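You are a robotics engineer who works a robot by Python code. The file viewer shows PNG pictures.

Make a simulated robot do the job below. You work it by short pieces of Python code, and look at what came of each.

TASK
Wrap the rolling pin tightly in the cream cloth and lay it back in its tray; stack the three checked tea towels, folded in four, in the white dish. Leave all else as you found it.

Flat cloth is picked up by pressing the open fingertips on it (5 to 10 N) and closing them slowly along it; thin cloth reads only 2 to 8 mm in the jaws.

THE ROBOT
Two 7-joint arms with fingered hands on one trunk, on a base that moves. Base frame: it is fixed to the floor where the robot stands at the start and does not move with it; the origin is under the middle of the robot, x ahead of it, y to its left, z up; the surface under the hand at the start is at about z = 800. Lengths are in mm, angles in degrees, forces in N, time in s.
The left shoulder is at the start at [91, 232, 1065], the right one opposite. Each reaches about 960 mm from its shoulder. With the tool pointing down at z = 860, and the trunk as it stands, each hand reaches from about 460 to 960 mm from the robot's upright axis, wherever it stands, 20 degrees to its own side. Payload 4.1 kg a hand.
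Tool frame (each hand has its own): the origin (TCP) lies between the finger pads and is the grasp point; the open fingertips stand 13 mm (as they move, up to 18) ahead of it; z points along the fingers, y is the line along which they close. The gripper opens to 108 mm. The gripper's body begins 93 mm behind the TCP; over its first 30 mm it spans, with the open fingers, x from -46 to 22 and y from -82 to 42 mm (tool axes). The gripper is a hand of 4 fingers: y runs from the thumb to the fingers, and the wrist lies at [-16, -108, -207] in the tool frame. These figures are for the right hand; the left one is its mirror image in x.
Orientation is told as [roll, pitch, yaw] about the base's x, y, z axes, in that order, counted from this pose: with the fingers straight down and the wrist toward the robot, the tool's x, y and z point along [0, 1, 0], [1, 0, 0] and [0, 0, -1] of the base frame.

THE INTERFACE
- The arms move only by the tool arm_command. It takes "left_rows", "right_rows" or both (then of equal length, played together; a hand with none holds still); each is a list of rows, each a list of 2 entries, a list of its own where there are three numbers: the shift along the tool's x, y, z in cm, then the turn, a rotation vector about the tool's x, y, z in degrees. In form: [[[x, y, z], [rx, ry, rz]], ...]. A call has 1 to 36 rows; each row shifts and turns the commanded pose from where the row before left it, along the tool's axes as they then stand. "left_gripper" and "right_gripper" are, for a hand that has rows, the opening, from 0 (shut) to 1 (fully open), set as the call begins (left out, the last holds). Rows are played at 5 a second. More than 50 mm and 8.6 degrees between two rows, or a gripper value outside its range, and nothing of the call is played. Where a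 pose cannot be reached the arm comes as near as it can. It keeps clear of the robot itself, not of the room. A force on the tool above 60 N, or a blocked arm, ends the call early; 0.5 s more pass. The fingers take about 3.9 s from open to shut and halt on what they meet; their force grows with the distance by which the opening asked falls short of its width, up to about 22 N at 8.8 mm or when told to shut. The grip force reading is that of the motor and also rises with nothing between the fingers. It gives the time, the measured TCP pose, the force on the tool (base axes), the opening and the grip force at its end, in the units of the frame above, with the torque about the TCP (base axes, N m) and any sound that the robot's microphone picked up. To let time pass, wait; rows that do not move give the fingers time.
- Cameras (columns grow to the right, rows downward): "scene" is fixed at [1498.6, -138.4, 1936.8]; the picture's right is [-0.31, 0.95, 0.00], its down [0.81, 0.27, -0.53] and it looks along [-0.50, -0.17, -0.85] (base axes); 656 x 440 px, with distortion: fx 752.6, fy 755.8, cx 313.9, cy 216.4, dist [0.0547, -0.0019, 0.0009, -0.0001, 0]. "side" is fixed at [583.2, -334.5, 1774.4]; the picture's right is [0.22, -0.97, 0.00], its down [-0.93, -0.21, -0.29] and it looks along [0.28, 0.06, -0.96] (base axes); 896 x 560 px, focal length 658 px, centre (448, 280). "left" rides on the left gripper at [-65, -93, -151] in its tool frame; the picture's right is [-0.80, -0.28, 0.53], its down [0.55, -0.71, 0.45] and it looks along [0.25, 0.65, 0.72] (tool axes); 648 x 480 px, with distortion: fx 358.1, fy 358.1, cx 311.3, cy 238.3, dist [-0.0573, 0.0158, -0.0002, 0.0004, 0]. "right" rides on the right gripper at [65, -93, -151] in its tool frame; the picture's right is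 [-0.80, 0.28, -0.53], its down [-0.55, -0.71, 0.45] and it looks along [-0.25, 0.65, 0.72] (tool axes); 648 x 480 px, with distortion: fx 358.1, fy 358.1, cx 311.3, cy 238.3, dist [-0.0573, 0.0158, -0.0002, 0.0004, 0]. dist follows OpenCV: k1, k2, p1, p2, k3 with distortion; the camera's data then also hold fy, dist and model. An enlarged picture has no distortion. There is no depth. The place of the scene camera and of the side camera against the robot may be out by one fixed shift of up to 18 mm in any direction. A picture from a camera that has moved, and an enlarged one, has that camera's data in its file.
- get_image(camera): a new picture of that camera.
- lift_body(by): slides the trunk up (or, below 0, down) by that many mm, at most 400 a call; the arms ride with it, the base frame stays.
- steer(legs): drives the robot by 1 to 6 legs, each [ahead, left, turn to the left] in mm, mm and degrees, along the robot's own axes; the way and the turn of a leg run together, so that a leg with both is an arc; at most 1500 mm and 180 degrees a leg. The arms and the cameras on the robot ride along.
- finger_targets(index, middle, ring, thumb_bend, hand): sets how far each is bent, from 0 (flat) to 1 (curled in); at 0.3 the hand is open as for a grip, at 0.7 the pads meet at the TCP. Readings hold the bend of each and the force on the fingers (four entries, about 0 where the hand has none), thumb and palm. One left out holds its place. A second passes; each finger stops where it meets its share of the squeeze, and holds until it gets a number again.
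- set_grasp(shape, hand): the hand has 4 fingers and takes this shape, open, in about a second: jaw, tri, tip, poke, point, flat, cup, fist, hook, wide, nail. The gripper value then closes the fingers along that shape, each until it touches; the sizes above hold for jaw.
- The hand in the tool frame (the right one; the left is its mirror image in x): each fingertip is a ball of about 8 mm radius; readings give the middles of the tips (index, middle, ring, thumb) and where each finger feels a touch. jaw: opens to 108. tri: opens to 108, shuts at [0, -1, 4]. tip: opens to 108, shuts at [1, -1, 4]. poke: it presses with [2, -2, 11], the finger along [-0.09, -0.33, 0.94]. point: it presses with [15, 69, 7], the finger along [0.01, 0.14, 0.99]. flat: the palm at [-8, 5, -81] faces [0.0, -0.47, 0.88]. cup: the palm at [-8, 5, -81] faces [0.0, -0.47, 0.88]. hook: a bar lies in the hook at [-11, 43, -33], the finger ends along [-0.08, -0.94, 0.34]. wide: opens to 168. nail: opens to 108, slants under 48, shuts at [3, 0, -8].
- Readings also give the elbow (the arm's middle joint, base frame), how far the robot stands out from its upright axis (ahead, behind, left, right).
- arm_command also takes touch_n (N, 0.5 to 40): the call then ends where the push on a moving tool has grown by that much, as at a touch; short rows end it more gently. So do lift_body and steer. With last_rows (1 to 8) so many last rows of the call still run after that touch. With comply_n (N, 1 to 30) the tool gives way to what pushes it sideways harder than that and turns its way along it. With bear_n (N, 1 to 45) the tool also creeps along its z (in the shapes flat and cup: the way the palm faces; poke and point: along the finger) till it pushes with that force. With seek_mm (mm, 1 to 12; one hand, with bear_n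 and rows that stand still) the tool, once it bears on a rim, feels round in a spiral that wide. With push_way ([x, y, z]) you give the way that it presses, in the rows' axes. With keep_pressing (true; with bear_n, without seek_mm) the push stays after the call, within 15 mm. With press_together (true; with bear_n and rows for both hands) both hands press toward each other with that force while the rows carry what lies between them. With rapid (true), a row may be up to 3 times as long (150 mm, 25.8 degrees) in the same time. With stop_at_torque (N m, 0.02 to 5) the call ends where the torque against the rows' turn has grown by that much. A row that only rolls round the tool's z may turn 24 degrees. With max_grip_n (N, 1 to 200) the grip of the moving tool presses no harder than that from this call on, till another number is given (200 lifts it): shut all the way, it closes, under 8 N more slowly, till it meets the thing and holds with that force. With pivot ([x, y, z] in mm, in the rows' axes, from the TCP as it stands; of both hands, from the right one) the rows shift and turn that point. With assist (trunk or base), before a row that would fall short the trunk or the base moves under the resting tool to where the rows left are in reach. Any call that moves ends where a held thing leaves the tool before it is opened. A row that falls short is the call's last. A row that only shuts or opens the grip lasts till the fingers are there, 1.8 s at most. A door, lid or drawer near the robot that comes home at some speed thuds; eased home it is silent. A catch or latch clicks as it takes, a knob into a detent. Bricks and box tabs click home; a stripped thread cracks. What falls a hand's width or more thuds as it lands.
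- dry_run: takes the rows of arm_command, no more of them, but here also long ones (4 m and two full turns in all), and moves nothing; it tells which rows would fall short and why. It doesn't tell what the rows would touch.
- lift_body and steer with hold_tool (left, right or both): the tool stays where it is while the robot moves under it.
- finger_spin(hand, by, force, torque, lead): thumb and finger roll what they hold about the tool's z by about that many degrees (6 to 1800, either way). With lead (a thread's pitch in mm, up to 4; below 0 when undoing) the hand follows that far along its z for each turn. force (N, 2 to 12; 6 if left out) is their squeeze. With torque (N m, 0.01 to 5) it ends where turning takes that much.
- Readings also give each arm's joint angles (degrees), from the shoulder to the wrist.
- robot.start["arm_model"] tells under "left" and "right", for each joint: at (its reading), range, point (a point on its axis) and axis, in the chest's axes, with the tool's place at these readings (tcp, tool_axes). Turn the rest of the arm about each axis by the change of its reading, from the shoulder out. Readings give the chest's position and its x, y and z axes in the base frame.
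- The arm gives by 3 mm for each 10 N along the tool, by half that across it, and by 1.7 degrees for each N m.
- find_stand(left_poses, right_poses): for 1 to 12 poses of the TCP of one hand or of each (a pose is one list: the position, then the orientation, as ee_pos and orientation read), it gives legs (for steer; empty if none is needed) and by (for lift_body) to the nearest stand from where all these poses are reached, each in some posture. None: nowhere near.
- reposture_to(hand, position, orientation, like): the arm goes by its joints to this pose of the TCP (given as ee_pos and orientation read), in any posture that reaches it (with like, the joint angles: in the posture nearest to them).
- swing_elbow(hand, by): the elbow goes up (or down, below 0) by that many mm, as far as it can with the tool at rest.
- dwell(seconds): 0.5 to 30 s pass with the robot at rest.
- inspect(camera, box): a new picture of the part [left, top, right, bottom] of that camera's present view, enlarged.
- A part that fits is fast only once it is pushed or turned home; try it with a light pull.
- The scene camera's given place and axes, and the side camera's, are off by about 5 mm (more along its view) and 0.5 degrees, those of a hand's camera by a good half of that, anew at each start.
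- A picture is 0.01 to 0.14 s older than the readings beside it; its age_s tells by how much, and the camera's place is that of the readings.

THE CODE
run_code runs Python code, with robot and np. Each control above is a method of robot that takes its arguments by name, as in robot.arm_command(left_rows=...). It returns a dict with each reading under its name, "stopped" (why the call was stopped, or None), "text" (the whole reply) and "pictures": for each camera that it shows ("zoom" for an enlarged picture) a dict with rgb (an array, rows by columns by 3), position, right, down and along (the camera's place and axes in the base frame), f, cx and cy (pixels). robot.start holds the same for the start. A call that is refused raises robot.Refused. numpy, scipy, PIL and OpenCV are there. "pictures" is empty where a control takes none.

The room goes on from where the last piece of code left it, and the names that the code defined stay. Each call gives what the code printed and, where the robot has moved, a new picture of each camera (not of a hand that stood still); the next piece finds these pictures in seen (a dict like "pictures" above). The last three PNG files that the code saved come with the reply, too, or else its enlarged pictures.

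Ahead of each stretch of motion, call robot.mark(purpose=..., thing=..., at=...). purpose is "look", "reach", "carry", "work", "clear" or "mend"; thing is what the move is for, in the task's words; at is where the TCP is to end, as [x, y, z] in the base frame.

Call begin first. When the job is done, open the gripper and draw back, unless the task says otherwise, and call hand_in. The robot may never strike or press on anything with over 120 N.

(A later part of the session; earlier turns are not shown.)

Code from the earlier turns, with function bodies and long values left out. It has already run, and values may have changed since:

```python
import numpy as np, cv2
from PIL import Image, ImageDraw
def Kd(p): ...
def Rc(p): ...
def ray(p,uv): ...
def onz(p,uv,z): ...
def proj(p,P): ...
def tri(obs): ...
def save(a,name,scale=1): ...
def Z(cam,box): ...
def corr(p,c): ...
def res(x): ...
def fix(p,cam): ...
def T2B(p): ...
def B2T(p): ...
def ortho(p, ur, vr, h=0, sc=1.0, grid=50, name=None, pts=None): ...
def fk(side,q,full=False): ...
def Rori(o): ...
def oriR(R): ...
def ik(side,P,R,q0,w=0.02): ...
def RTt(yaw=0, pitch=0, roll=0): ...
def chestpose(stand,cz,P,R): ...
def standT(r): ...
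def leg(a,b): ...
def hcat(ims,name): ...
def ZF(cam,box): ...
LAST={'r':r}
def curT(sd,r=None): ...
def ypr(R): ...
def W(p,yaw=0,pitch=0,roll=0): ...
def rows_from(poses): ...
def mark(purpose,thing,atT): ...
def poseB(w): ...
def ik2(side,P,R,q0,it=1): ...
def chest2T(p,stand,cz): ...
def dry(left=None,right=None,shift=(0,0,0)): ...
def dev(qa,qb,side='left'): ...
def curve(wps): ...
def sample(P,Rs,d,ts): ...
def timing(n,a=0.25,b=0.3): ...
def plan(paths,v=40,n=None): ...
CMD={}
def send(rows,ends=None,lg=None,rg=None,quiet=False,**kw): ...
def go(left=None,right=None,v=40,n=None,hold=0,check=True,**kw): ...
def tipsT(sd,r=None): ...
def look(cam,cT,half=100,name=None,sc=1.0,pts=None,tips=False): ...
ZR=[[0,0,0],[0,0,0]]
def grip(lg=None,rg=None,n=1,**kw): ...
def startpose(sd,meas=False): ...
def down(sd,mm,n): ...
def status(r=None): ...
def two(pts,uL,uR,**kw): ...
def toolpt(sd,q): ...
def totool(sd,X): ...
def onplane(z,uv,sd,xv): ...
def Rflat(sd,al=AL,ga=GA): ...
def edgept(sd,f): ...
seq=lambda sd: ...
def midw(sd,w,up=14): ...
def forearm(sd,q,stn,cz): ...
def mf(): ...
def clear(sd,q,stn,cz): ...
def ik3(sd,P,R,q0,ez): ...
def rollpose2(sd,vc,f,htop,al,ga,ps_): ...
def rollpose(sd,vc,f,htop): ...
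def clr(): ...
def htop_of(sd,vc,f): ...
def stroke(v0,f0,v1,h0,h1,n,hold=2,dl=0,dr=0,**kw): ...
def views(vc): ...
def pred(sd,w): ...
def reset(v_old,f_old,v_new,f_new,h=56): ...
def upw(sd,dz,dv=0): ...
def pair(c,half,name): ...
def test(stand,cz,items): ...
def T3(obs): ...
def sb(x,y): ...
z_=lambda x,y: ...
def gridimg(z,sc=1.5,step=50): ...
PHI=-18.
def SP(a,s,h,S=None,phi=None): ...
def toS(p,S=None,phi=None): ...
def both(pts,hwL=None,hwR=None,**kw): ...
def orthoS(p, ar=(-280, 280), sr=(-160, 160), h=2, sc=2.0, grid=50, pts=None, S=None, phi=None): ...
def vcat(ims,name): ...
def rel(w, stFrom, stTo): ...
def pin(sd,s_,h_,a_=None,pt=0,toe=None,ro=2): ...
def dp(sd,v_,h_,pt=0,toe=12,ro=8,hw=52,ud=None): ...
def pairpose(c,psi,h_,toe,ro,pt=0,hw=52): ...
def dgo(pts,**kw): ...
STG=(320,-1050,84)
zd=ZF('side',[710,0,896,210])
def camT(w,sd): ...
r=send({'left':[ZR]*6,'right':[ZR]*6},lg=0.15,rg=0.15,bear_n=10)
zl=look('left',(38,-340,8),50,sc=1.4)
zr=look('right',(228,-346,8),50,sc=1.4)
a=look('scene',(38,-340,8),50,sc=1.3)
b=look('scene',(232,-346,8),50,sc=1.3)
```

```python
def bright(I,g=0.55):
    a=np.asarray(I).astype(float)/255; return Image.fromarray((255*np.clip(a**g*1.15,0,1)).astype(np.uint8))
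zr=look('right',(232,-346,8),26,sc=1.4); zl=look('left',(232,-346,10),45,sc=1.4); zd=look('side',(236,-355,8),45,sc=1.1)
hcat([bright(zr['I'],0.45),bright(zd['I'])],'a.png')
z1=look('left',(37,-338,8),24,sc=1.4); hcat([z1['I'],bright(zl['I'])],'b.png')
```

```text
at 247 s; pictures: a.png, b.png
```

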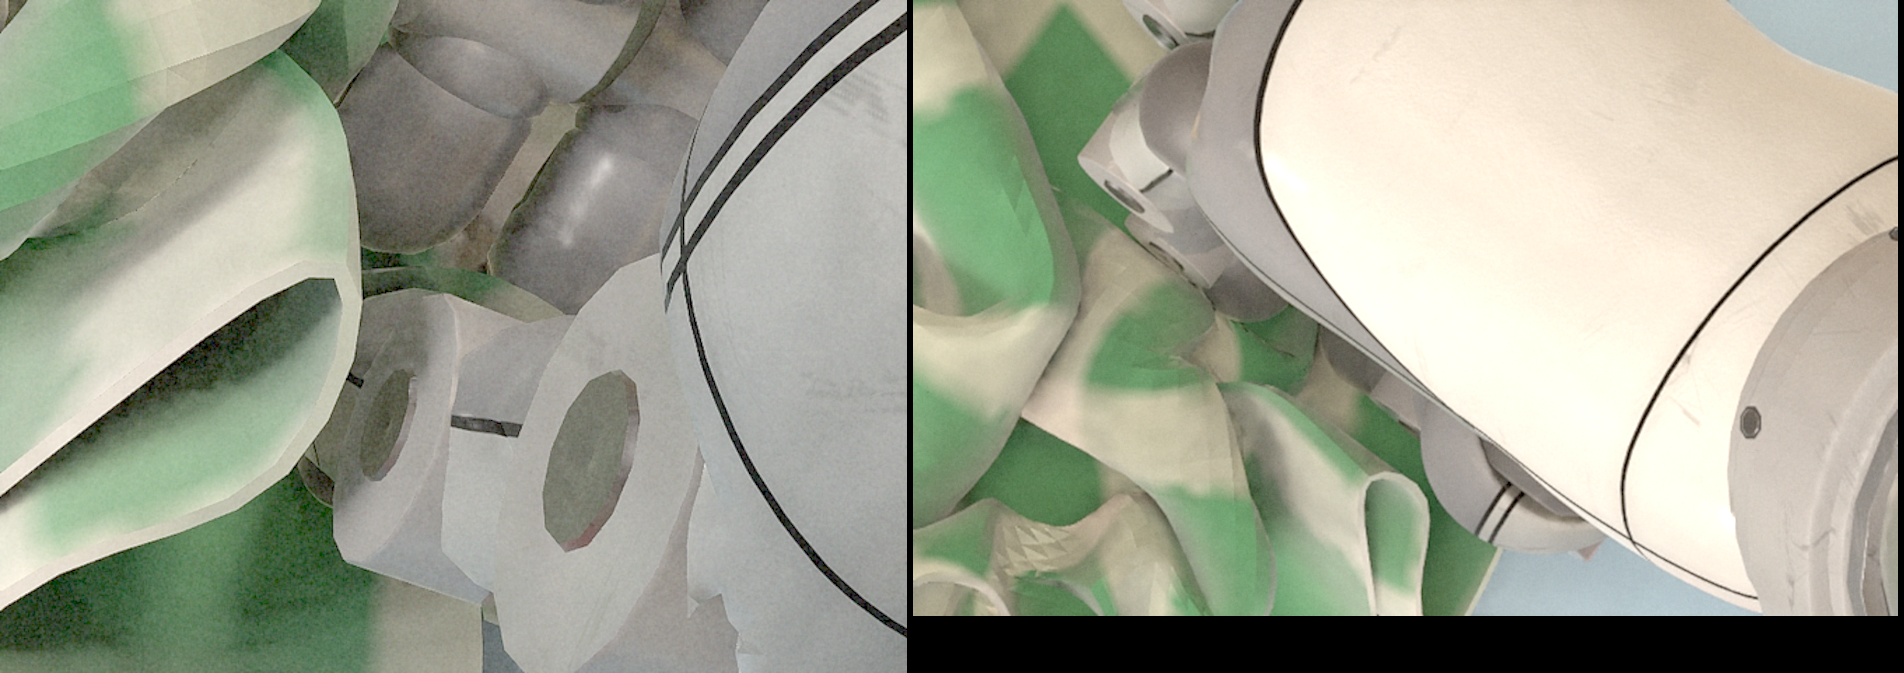

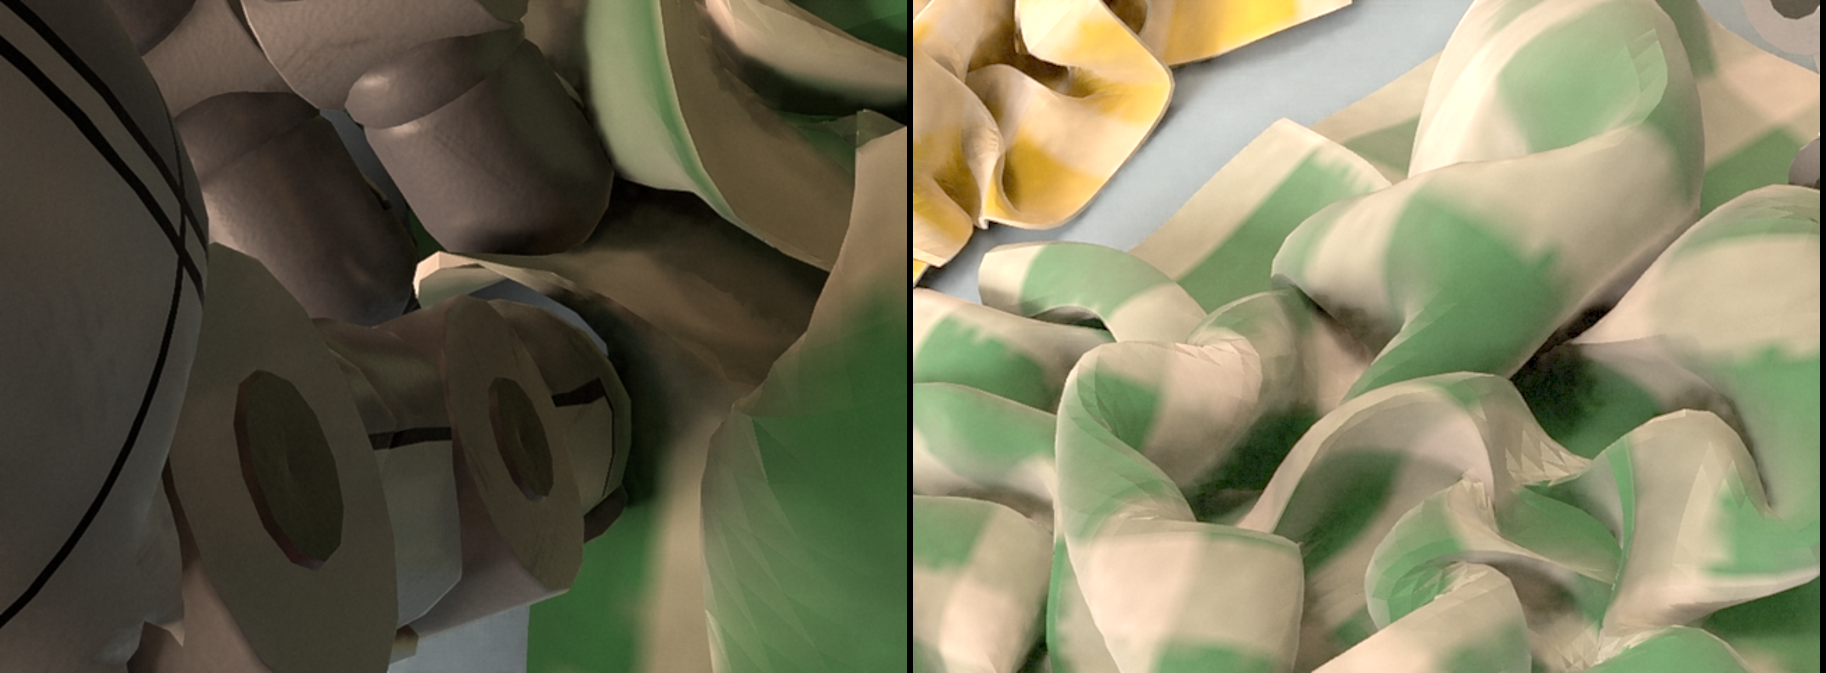

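```python
rows={}
for sd in('left','right'):
    p,R=curT(sd); y_=ypr(R); rows[sd]=rows_from([(p,R),W(p,y_[0],y_[1]+2.5,y_[2])])+[ZR]*3
r=send(rows,lg=0,rg=0,bear_n=10)
mark('carry','green tea towel',(250,-352,90))
pl,Rl=curT('left'); pr,Rr=curT('right')
r=go(left=[W(pl+[0,0,25],2,3,-1),W((48,-345,90),0,6)],right=[W(pr+[0,0,25],-6,3),W((250,-352,90),-3,6)],n=7)
zl=look('left',curT('left')[0],45,sc=1.4); zr=look('right',curT('right')[0],45,sc=1.4); hcat([zl['I'],bright(zr['I'],0.7)],'a.png')
```

```text
t 248.0 stopped None stand [  315.7 -1052.9    84.3] cz 1272.7
left [  36.8 -339.7   11.5] [ 3.1  2.8 -1.1] F [-1.5  0.  10.6] Tq(tool,Ncm) [ -3.8   5.8 -20.7] w 2.5 g 22.2 ff [0.1, 0.0, 0.0, 0.0, 0.0, 0.0] q [ 54.  62. -92.  94.  18. -41.  98.]
    tips [[-9.0, 7.6, 4.1], [11.5, 3.1, 2.3], [27.1, 3.8, 1.1], [-2.2, -3.0, 0.3]] touch None
right [ 232.2 -346.    10.7] [-7.1  2.6  0.3] F [ 2.6 -0.  10.2] Tq(tool,Ncm) [ 17.7  32.6 -22.5] w 6.0 g 22.0 ff [0.0, 0.0, 0.0, 0.0, 0.1, 0.0] q [ 63.  -0. -84.  58.  23. -66.  91.]
    tips [[9.3, 9.1, 3.0], [-10.4, 8.6, 3.1], [-28.1, 5.6, 0.2], [2.3, -4.4, 1.0]] touch None
t 249.9 stopped None stand [  315.7 -1052.9    84.3] cz 1272.5
left [  47.9 -344.9   84.1] [-0.   5.7  0.2] F [-0.  -0.4  0.2] Tq(tool,Ncm) [ 0.9  8.6 -0.1] w 0.0 g 21.2 ff [0.0, 0.1, 0.0, 0.0, 0.0, 0.1] q [ 58.  68. -92. 105.  19. -46.  96.]
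    tips [[-12.8, 7.7, 4.7], [10.2, -1.3, 1.2], [27.4, -0.3, 0.7], [-4.5, 5.0, -1.3]] touch None
right [ 250.2 -352.3   84.3] [-2.8  5.9 -0.4] F [ 0.7 -0.1  0.5] Tq(tool,Ncm) [ 19.8  22.4 -12.9] w 1.5 g 21.9 ff [0.0, 0.0, 0.0, 0.0, 0.1, 0.0] q [ 66.   9. -81.  76.  22. -74.  89.]
    tips [[8.6, 9.0, 3.1], [-9.3, 7.1, 2.9], [-28.1, 3.3, 0.1], [2.4, -3.5, 1.1]] touch None
at 250 s; pictures: scene, right, left, side, a.png
```

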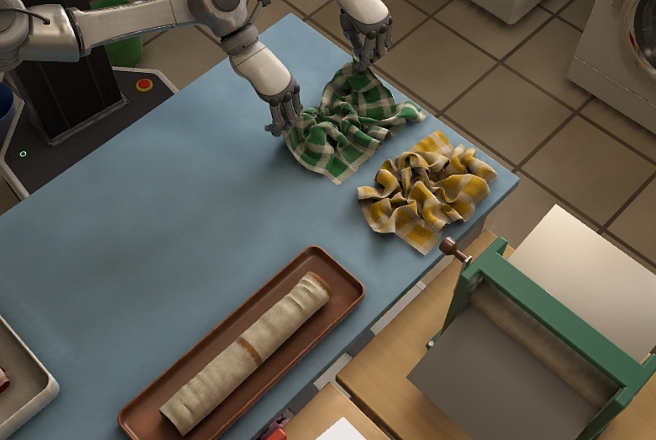

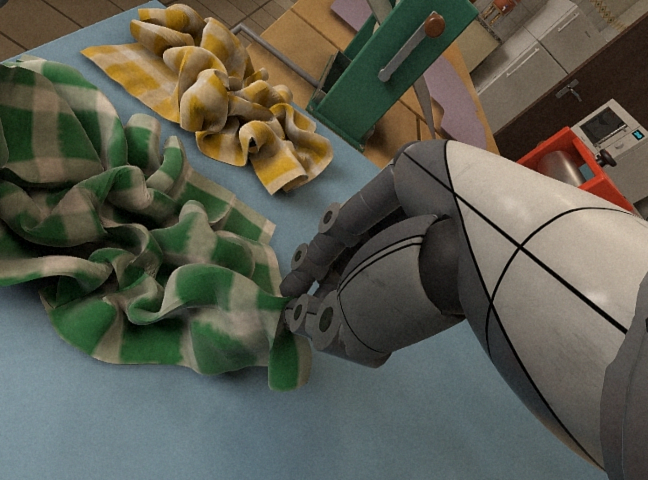

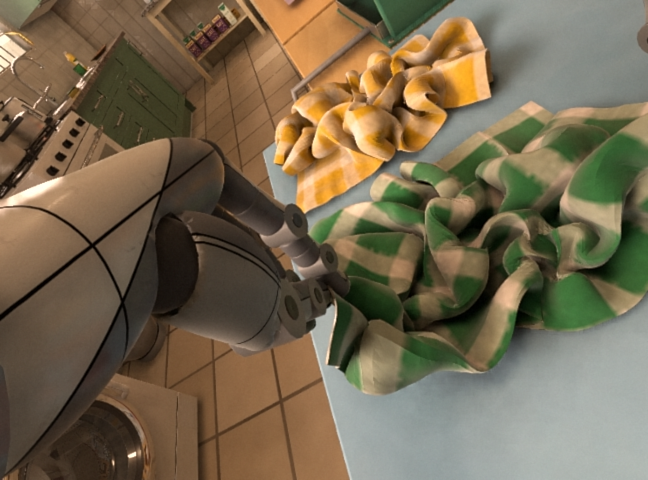

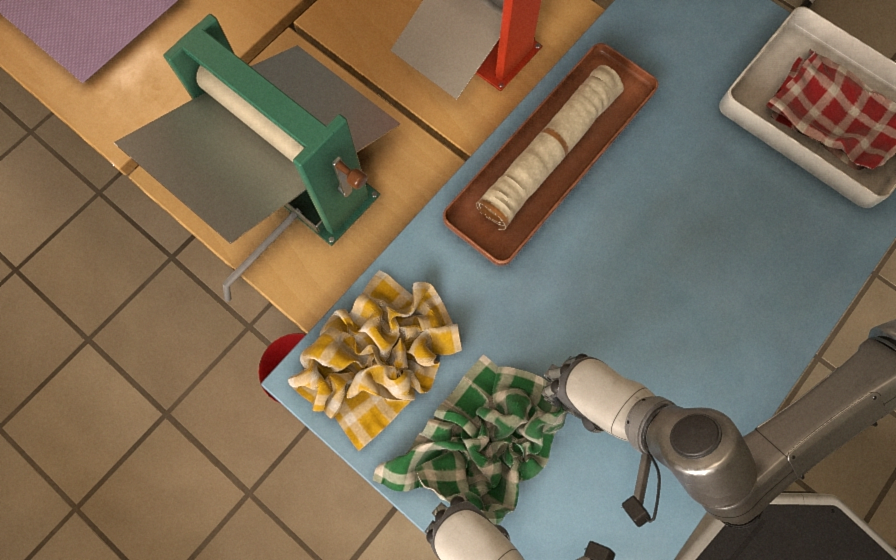

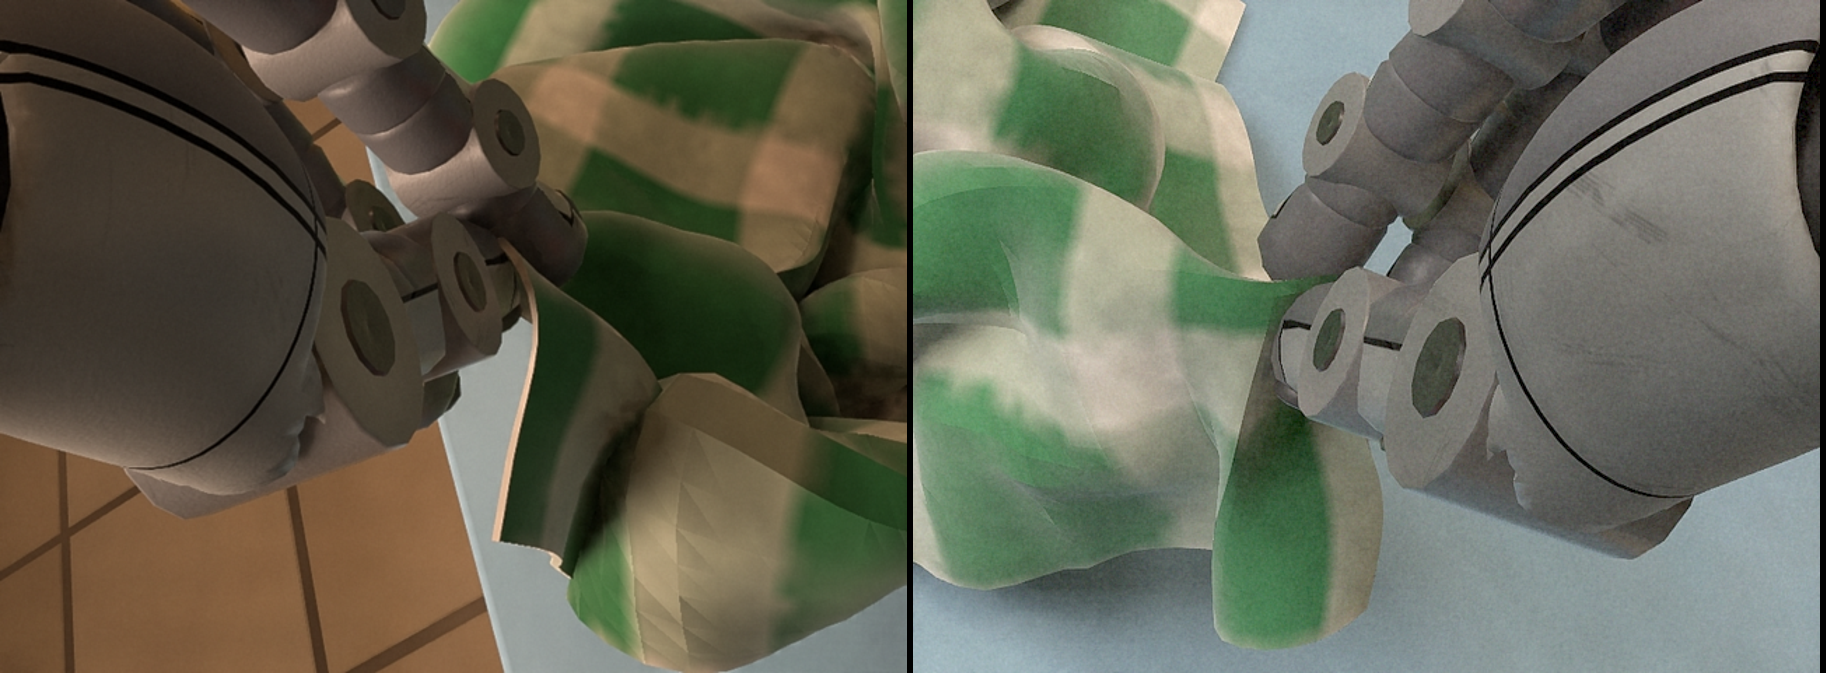

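```python
mark('carry','green tea towel',SP(188,-20,295))
r=go(left=[W((95,-355,190),-3,6),W((200,-360,275),-9,6),W(SP(-188,-20,295),PHI,5)],right=[W((345,-385,190),-7,6),W((510,-425,275),-12,6),W(SP(188,-20,295),PHI,5)],v=28,hold=2)
print(clr())
zs=ZF('scene',[0,40,330,300]); zd=ZF('side',[560,80,896,400])
gridimg(zs,2).save('a.png'); gridimg(zd,1.5).save('b.png')
```

```text
t 257.1 stopped None stand [  315.7 -1052.9    84.3] cz 1271.9
left [ 344.7 -356.3  295.3] [-18.1   5.1  -0.1] F [ 0.8 -0.7 -0.1] Tq(tool,Ncm) [ -9.9   8.1 -11.3] w 0.0 g 21.7 ff [0.0, 0.0, 0.0, 0.0, 0.0, 0.0] q [ 89.  48. -88. 111.  49. -64.  84.]
    tips [[-14.8, 3.4, 5.2], [11.1, -5.5, 0.2], [27.4, -0.3, 0.7], [-5.1, 11.1, -2.3]] touch None
right [ 702.  -471.9  293.7] [-17.9   5.    0.1] F [-0.2 -0.3 -0.3] Tq(tool,Ncm) [ 0.7  2.4 -2.8] w 0.5 g 22.4 ff [0.0, 0.0, 0.0, 0.1, 0.0, 0.0] q [ 51.  76. -52. 130.  44. -80.  80.]
    tips [[8.2, 8.6, 5.1], [-9.6, 5.9, 3.1], [-28.1, 3.3, 0.1], [2.1, -4.1, 2.0]] touch None
{'left': 404, 'right': 403}
at 257 s; pictures: scene, right, left, side, a.png, b.png
```

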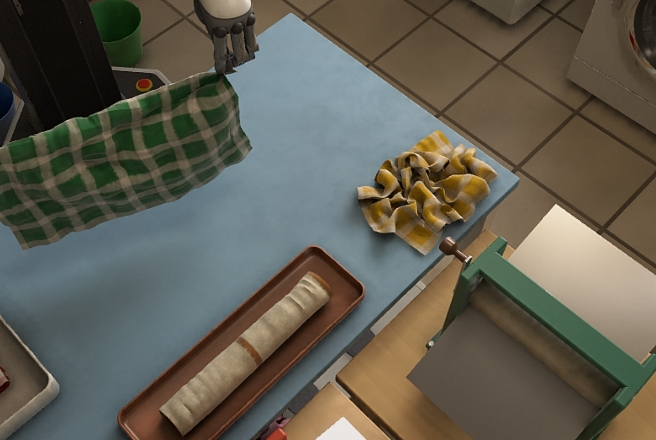

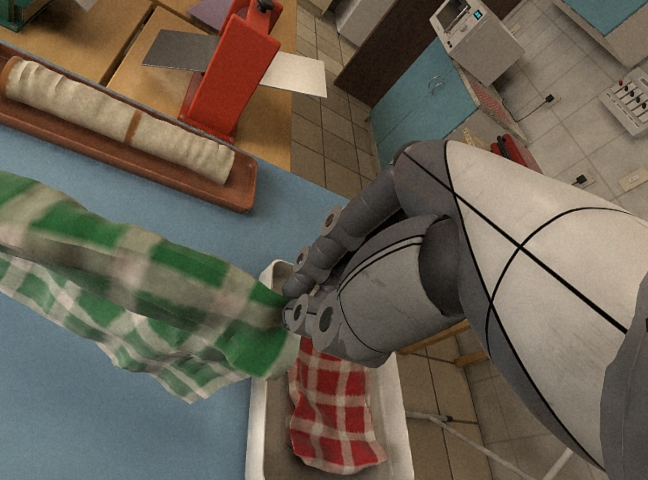

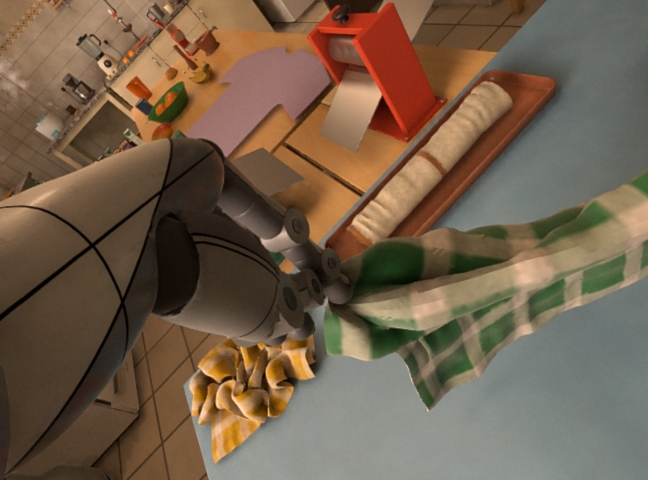

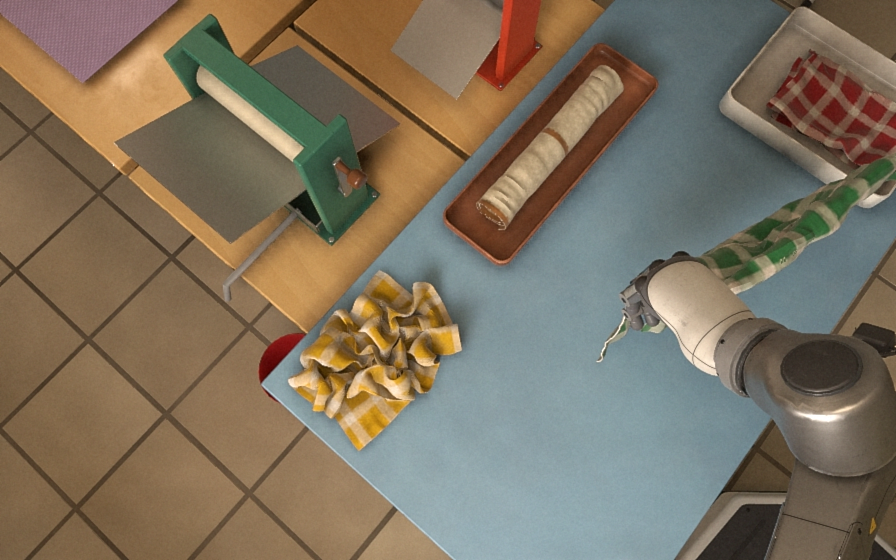

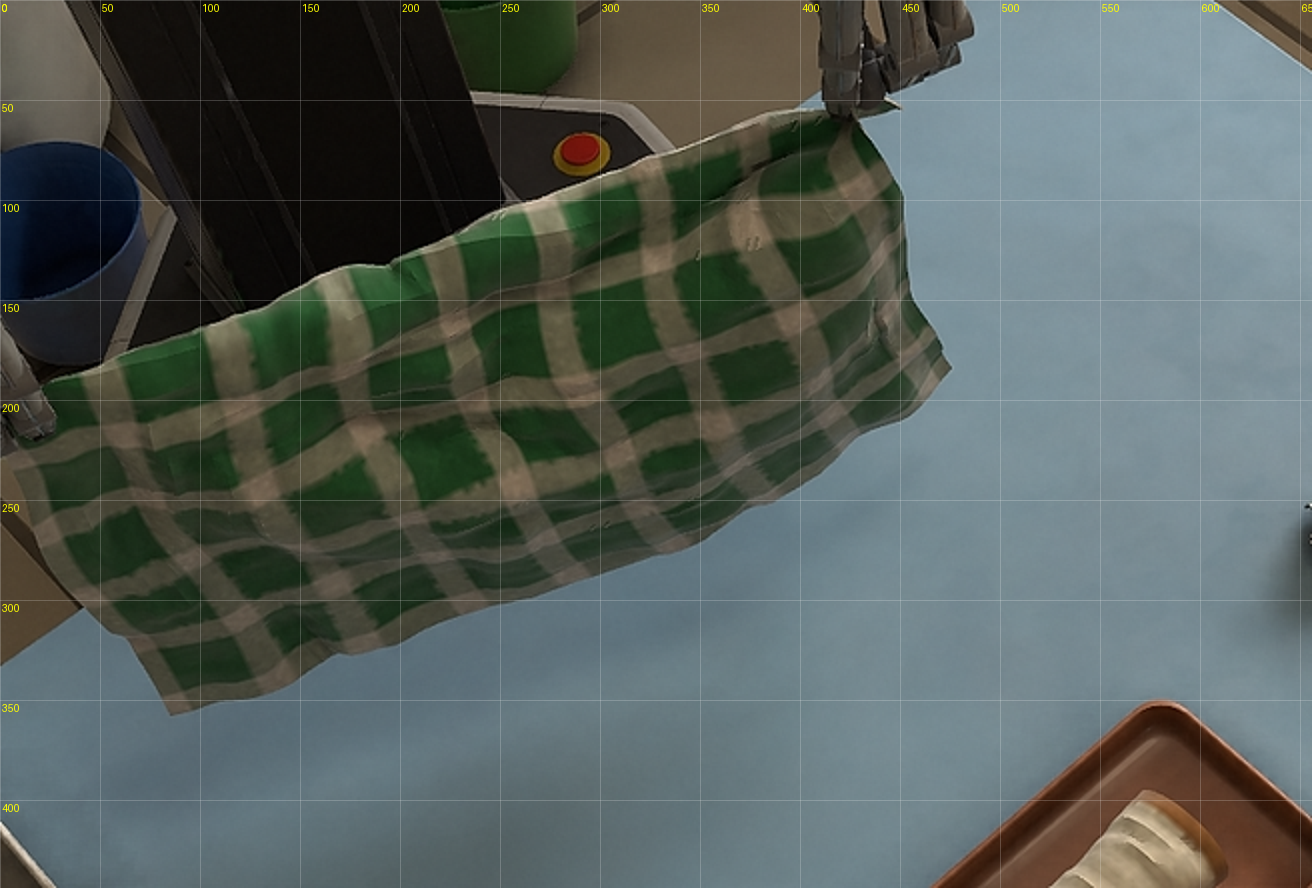

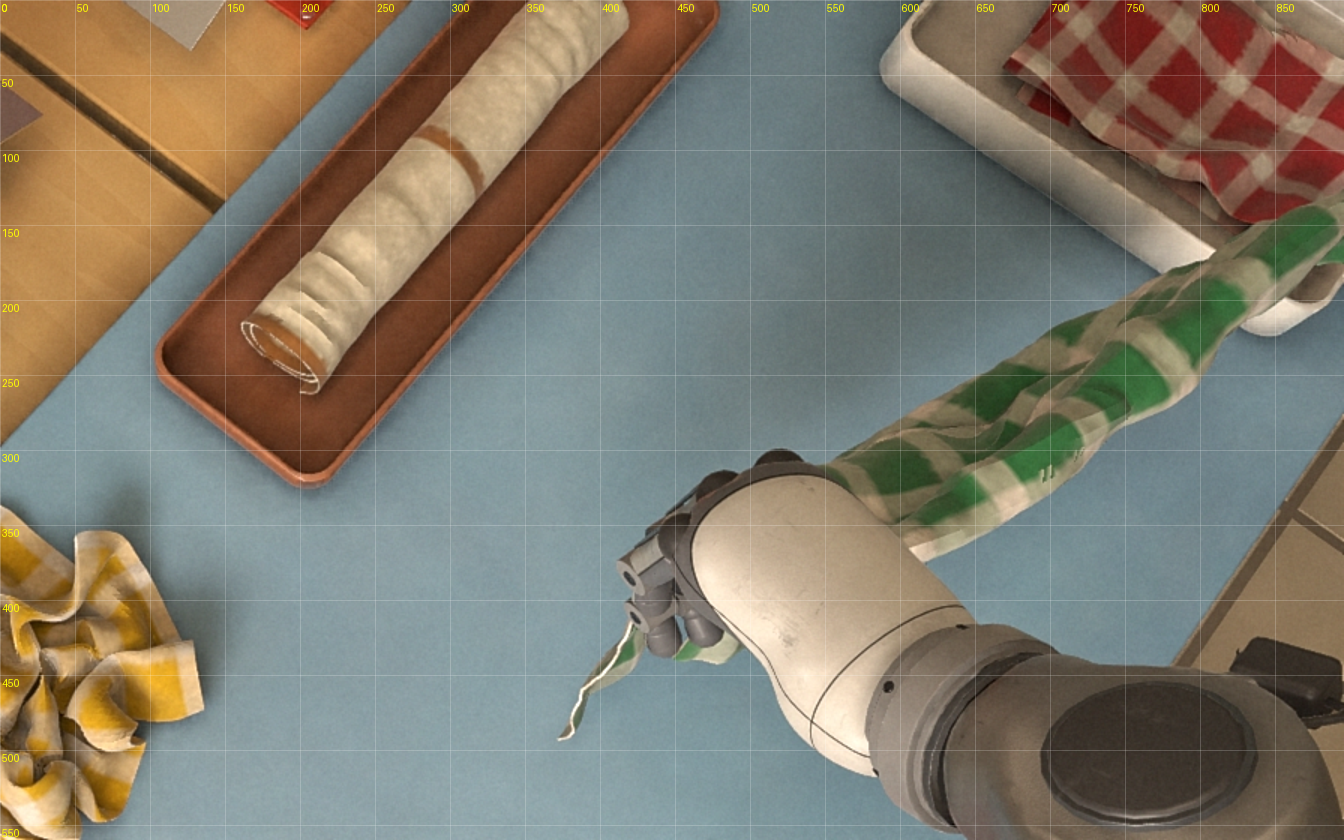

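```python
Rr=robot.get_image(camera='right')['pictures']['right']; L=robot.get_image(camera='left')['pictures']['left']
zs=ZF('scene',[0,40,330,300]); zd=ZF('side',[560,80,896,400])
q,e=T3([(zs,(476,183)),(zd,(372,492)),(L,(428,411))]); print(toS(q),e)
q,e=T3([(zs,(85,357)),(Rr,(190,403))]); print(toS(q),e)
zl=look('left',SP(-140,-20,250),100,sc=1.4); zr=look('right',SP(140,-20,250),100,sc=1.4); hcat([zl['I'],bright(zr['I'],0.8)],'a.png')
```

```text
[-209.   -24.1   68.4] [0.5, 0.8, 0.8]
[203.5 -16.5  56. ] [1.7, 1.7]
at 257 s; pictures: a.png
```

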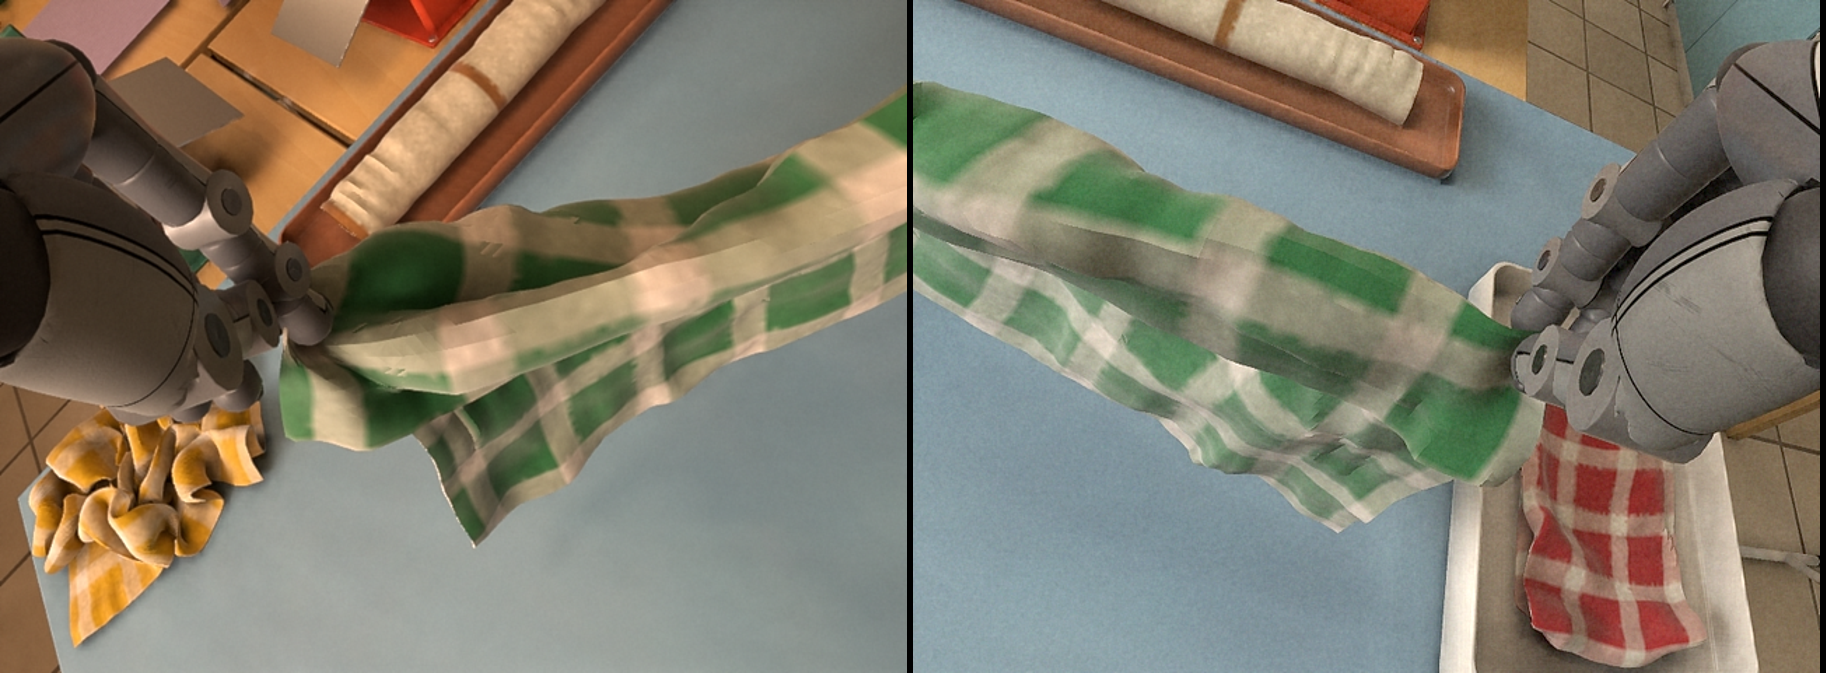

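```python
HW=191
mark('work','green tea towel',SP(HW,174,100))
r=both([(-14,250,8),(80,175,18),(174,100,26)],v=22,max_grip_n=13)
print(clr())
zs=ZF('scene',[0,100,340,400]); zd=ZF('side',[500,60,896,440])
vcat([orthoS(zs,sr=(-80,220)),orthoS(zd,sr=(-80,220))],'a.png')
zl=look('left',SP(-130,140,70),100,sc=1.4); zr=look('right',SP(130,140,70),100,sc=1.4); hcat([zl['I'],bright(zr['I'],0.8)],'b.png')
```

```text
t 261.7 stopped None stand [  315.7 -1052.9    84.3] cz 1272.7
left [ 401.8 -170.2  100.2] [-18.1  26.1   0.3] F [ 0.  -0.4  0.9] Tq(tool,Ncm) [ 2.1  2.8 -0.8] w 0.0 g 13.2 ff [0.0, 0.0, 0.1, 0.0, 0.0, 0.1] q [ 66.  18. -87.  48.   1. -29.  96.]
    tips [[-13.7, 7.2, 6.0], [9.4, -2.9, 1.7], [27.4, -0.3, 0.7], [-5.2, 12.0, -2.8]] touch None
right [ 766.5 -289.5   99.7] [-18.   25.9   0. ] F [0.4 1.  0.3] Tq(tool,Ncm) [ 26.9   9.4 -25.5] w 0.0 g 13.8 ff [0.1, 0.0, 0.1, 0.0, 0.0, 0.0] q [ 40.  50. -57.  80.  -4. -44.  87.]
    tips [[8.9, 8.1, 5.3], [-9.5, 6.7, 4.3], [-26.6, 1.9, 0.0], [2.1, -5.7, 1.6]] touch None
{'left': 144, 'right': 146}
at 262 s; pictures: scene, right, left, side, a.png, b.png
```

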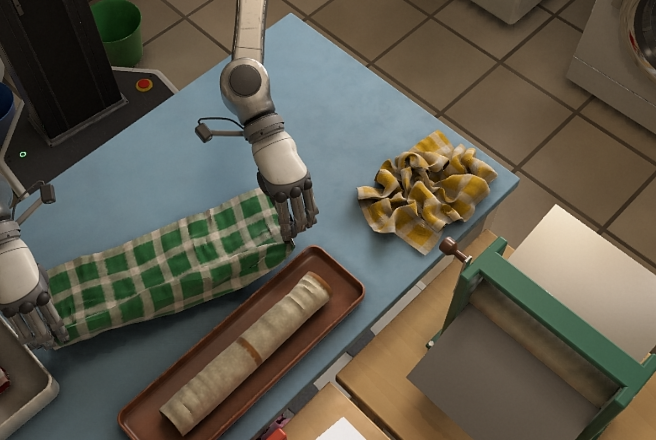

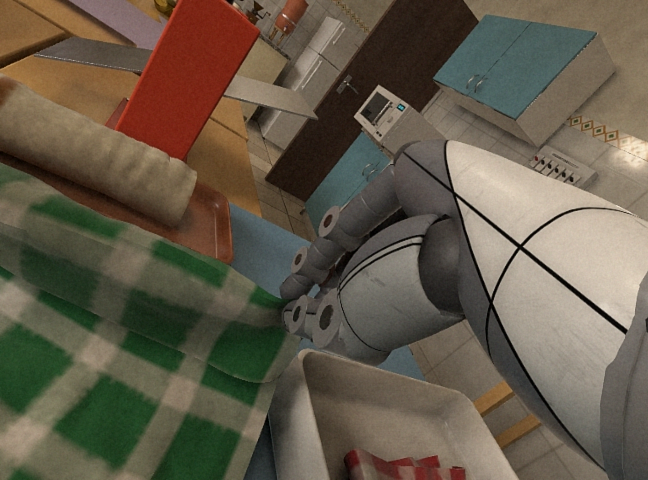

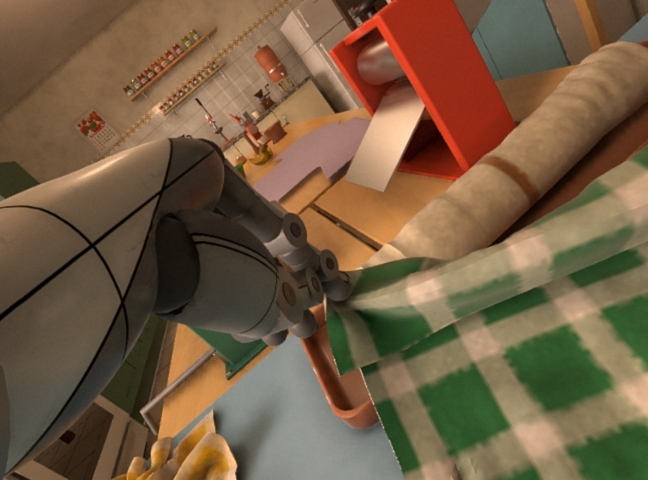

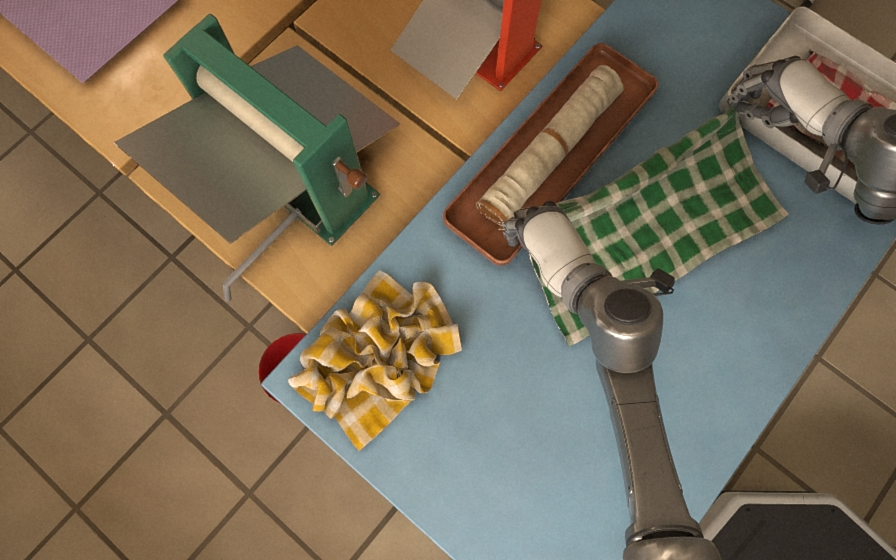

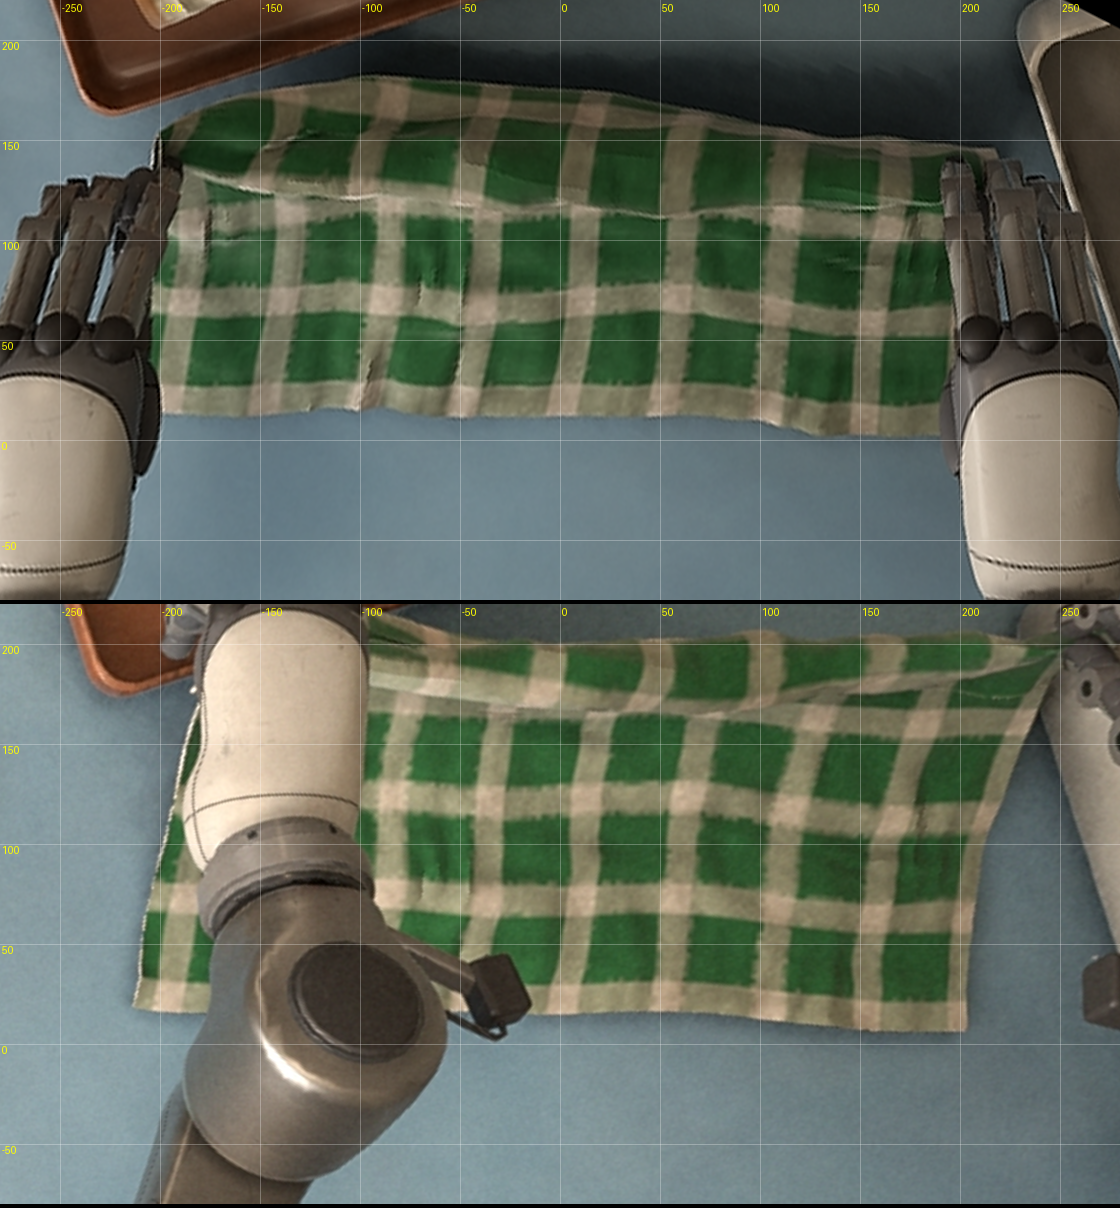

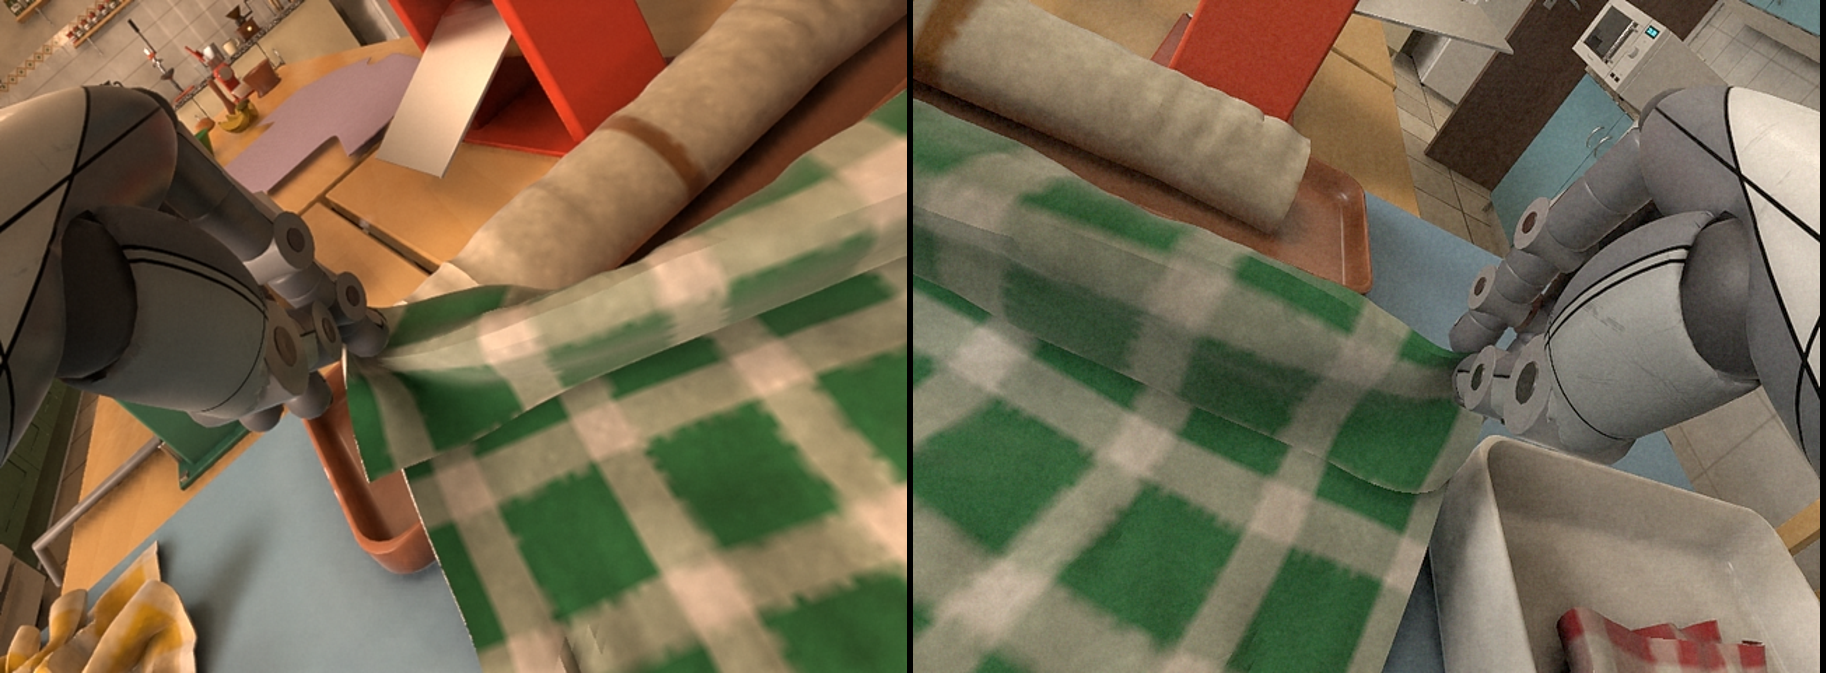

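```python
def both2(pts,**kw):
    return go(left=[W(SP(aL,s_+dL,h_),PHI,pt) for s_,h_,pt,aL,aR,dL in pts],right=[W(SP(aR,s_,h_),PHI,pt) for s_,h_,pt,aL,aR,dL in pts],**kw)
mark('work','green tea towel',SP(188,55,23))
r=both2([(120,108,16,-193,190,3),(58,96,6,-195,189,8),(14,76,-2,-196,188,12)],v=20,hold=1)
zs=ZF('scene',[0,100,340,400]); zd=ZF('side',[500,60,896,440])
vcat([orthoS(zs,sr=(-80,220)),orthoS(zd,sr=(-80,220))],'a.png')
zl=look('left',SP(-130,25,40),100,sc=1.4); zr=look('right',SP(130,20,40),100,sc=1.4); hcat([zl['I'],bright(zr['I'],0.8)],'b.png')
```

```text
t 264.7 stopped None stand [  315.7 -1052.9    84.3] cz 1272.1
left [ 351.7 -310.    76.3] [-17.9  -2.1  -0.3] F [1.7 0.8 0.5] Tq(tool,Ncm) [18.1 40.9 -8.6] w 0.0 g 12.9 ff [0.1, 0.0, 0.0, 0.1, 0.0, 0.0] q [ 76.  33. -98.  84.  43. -47.  81.]
    tips [[-13.7, 7.2, 6.0], [9.4, -2.9, 1.7], [27.4, -0.3, 0.7], [-5.2, 12.0, -2.8]] touch None
right [ 711.7 -439.4   75.8] [-18.2  -2.1   0.3] F [0.3 1.7 0.1] Tq(tool,Ncm) [32.6 12.4 -9.3] w 0.0 g 12.7 ff [0.0, 0.0, 0.0, 0.0, 0.0, 0.1] q [ 40.  62. -63. 108.  30. -65.  79.]
    tips [[8.9, 9.4, 5.1], [-9.5, 6.7, 4.3], [-26.6, 1.9, 0.0], [2.1, -5.7, 1.6]] touch None
at 265 s; pictures: scene, right, left, side, a.png, b.png
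```

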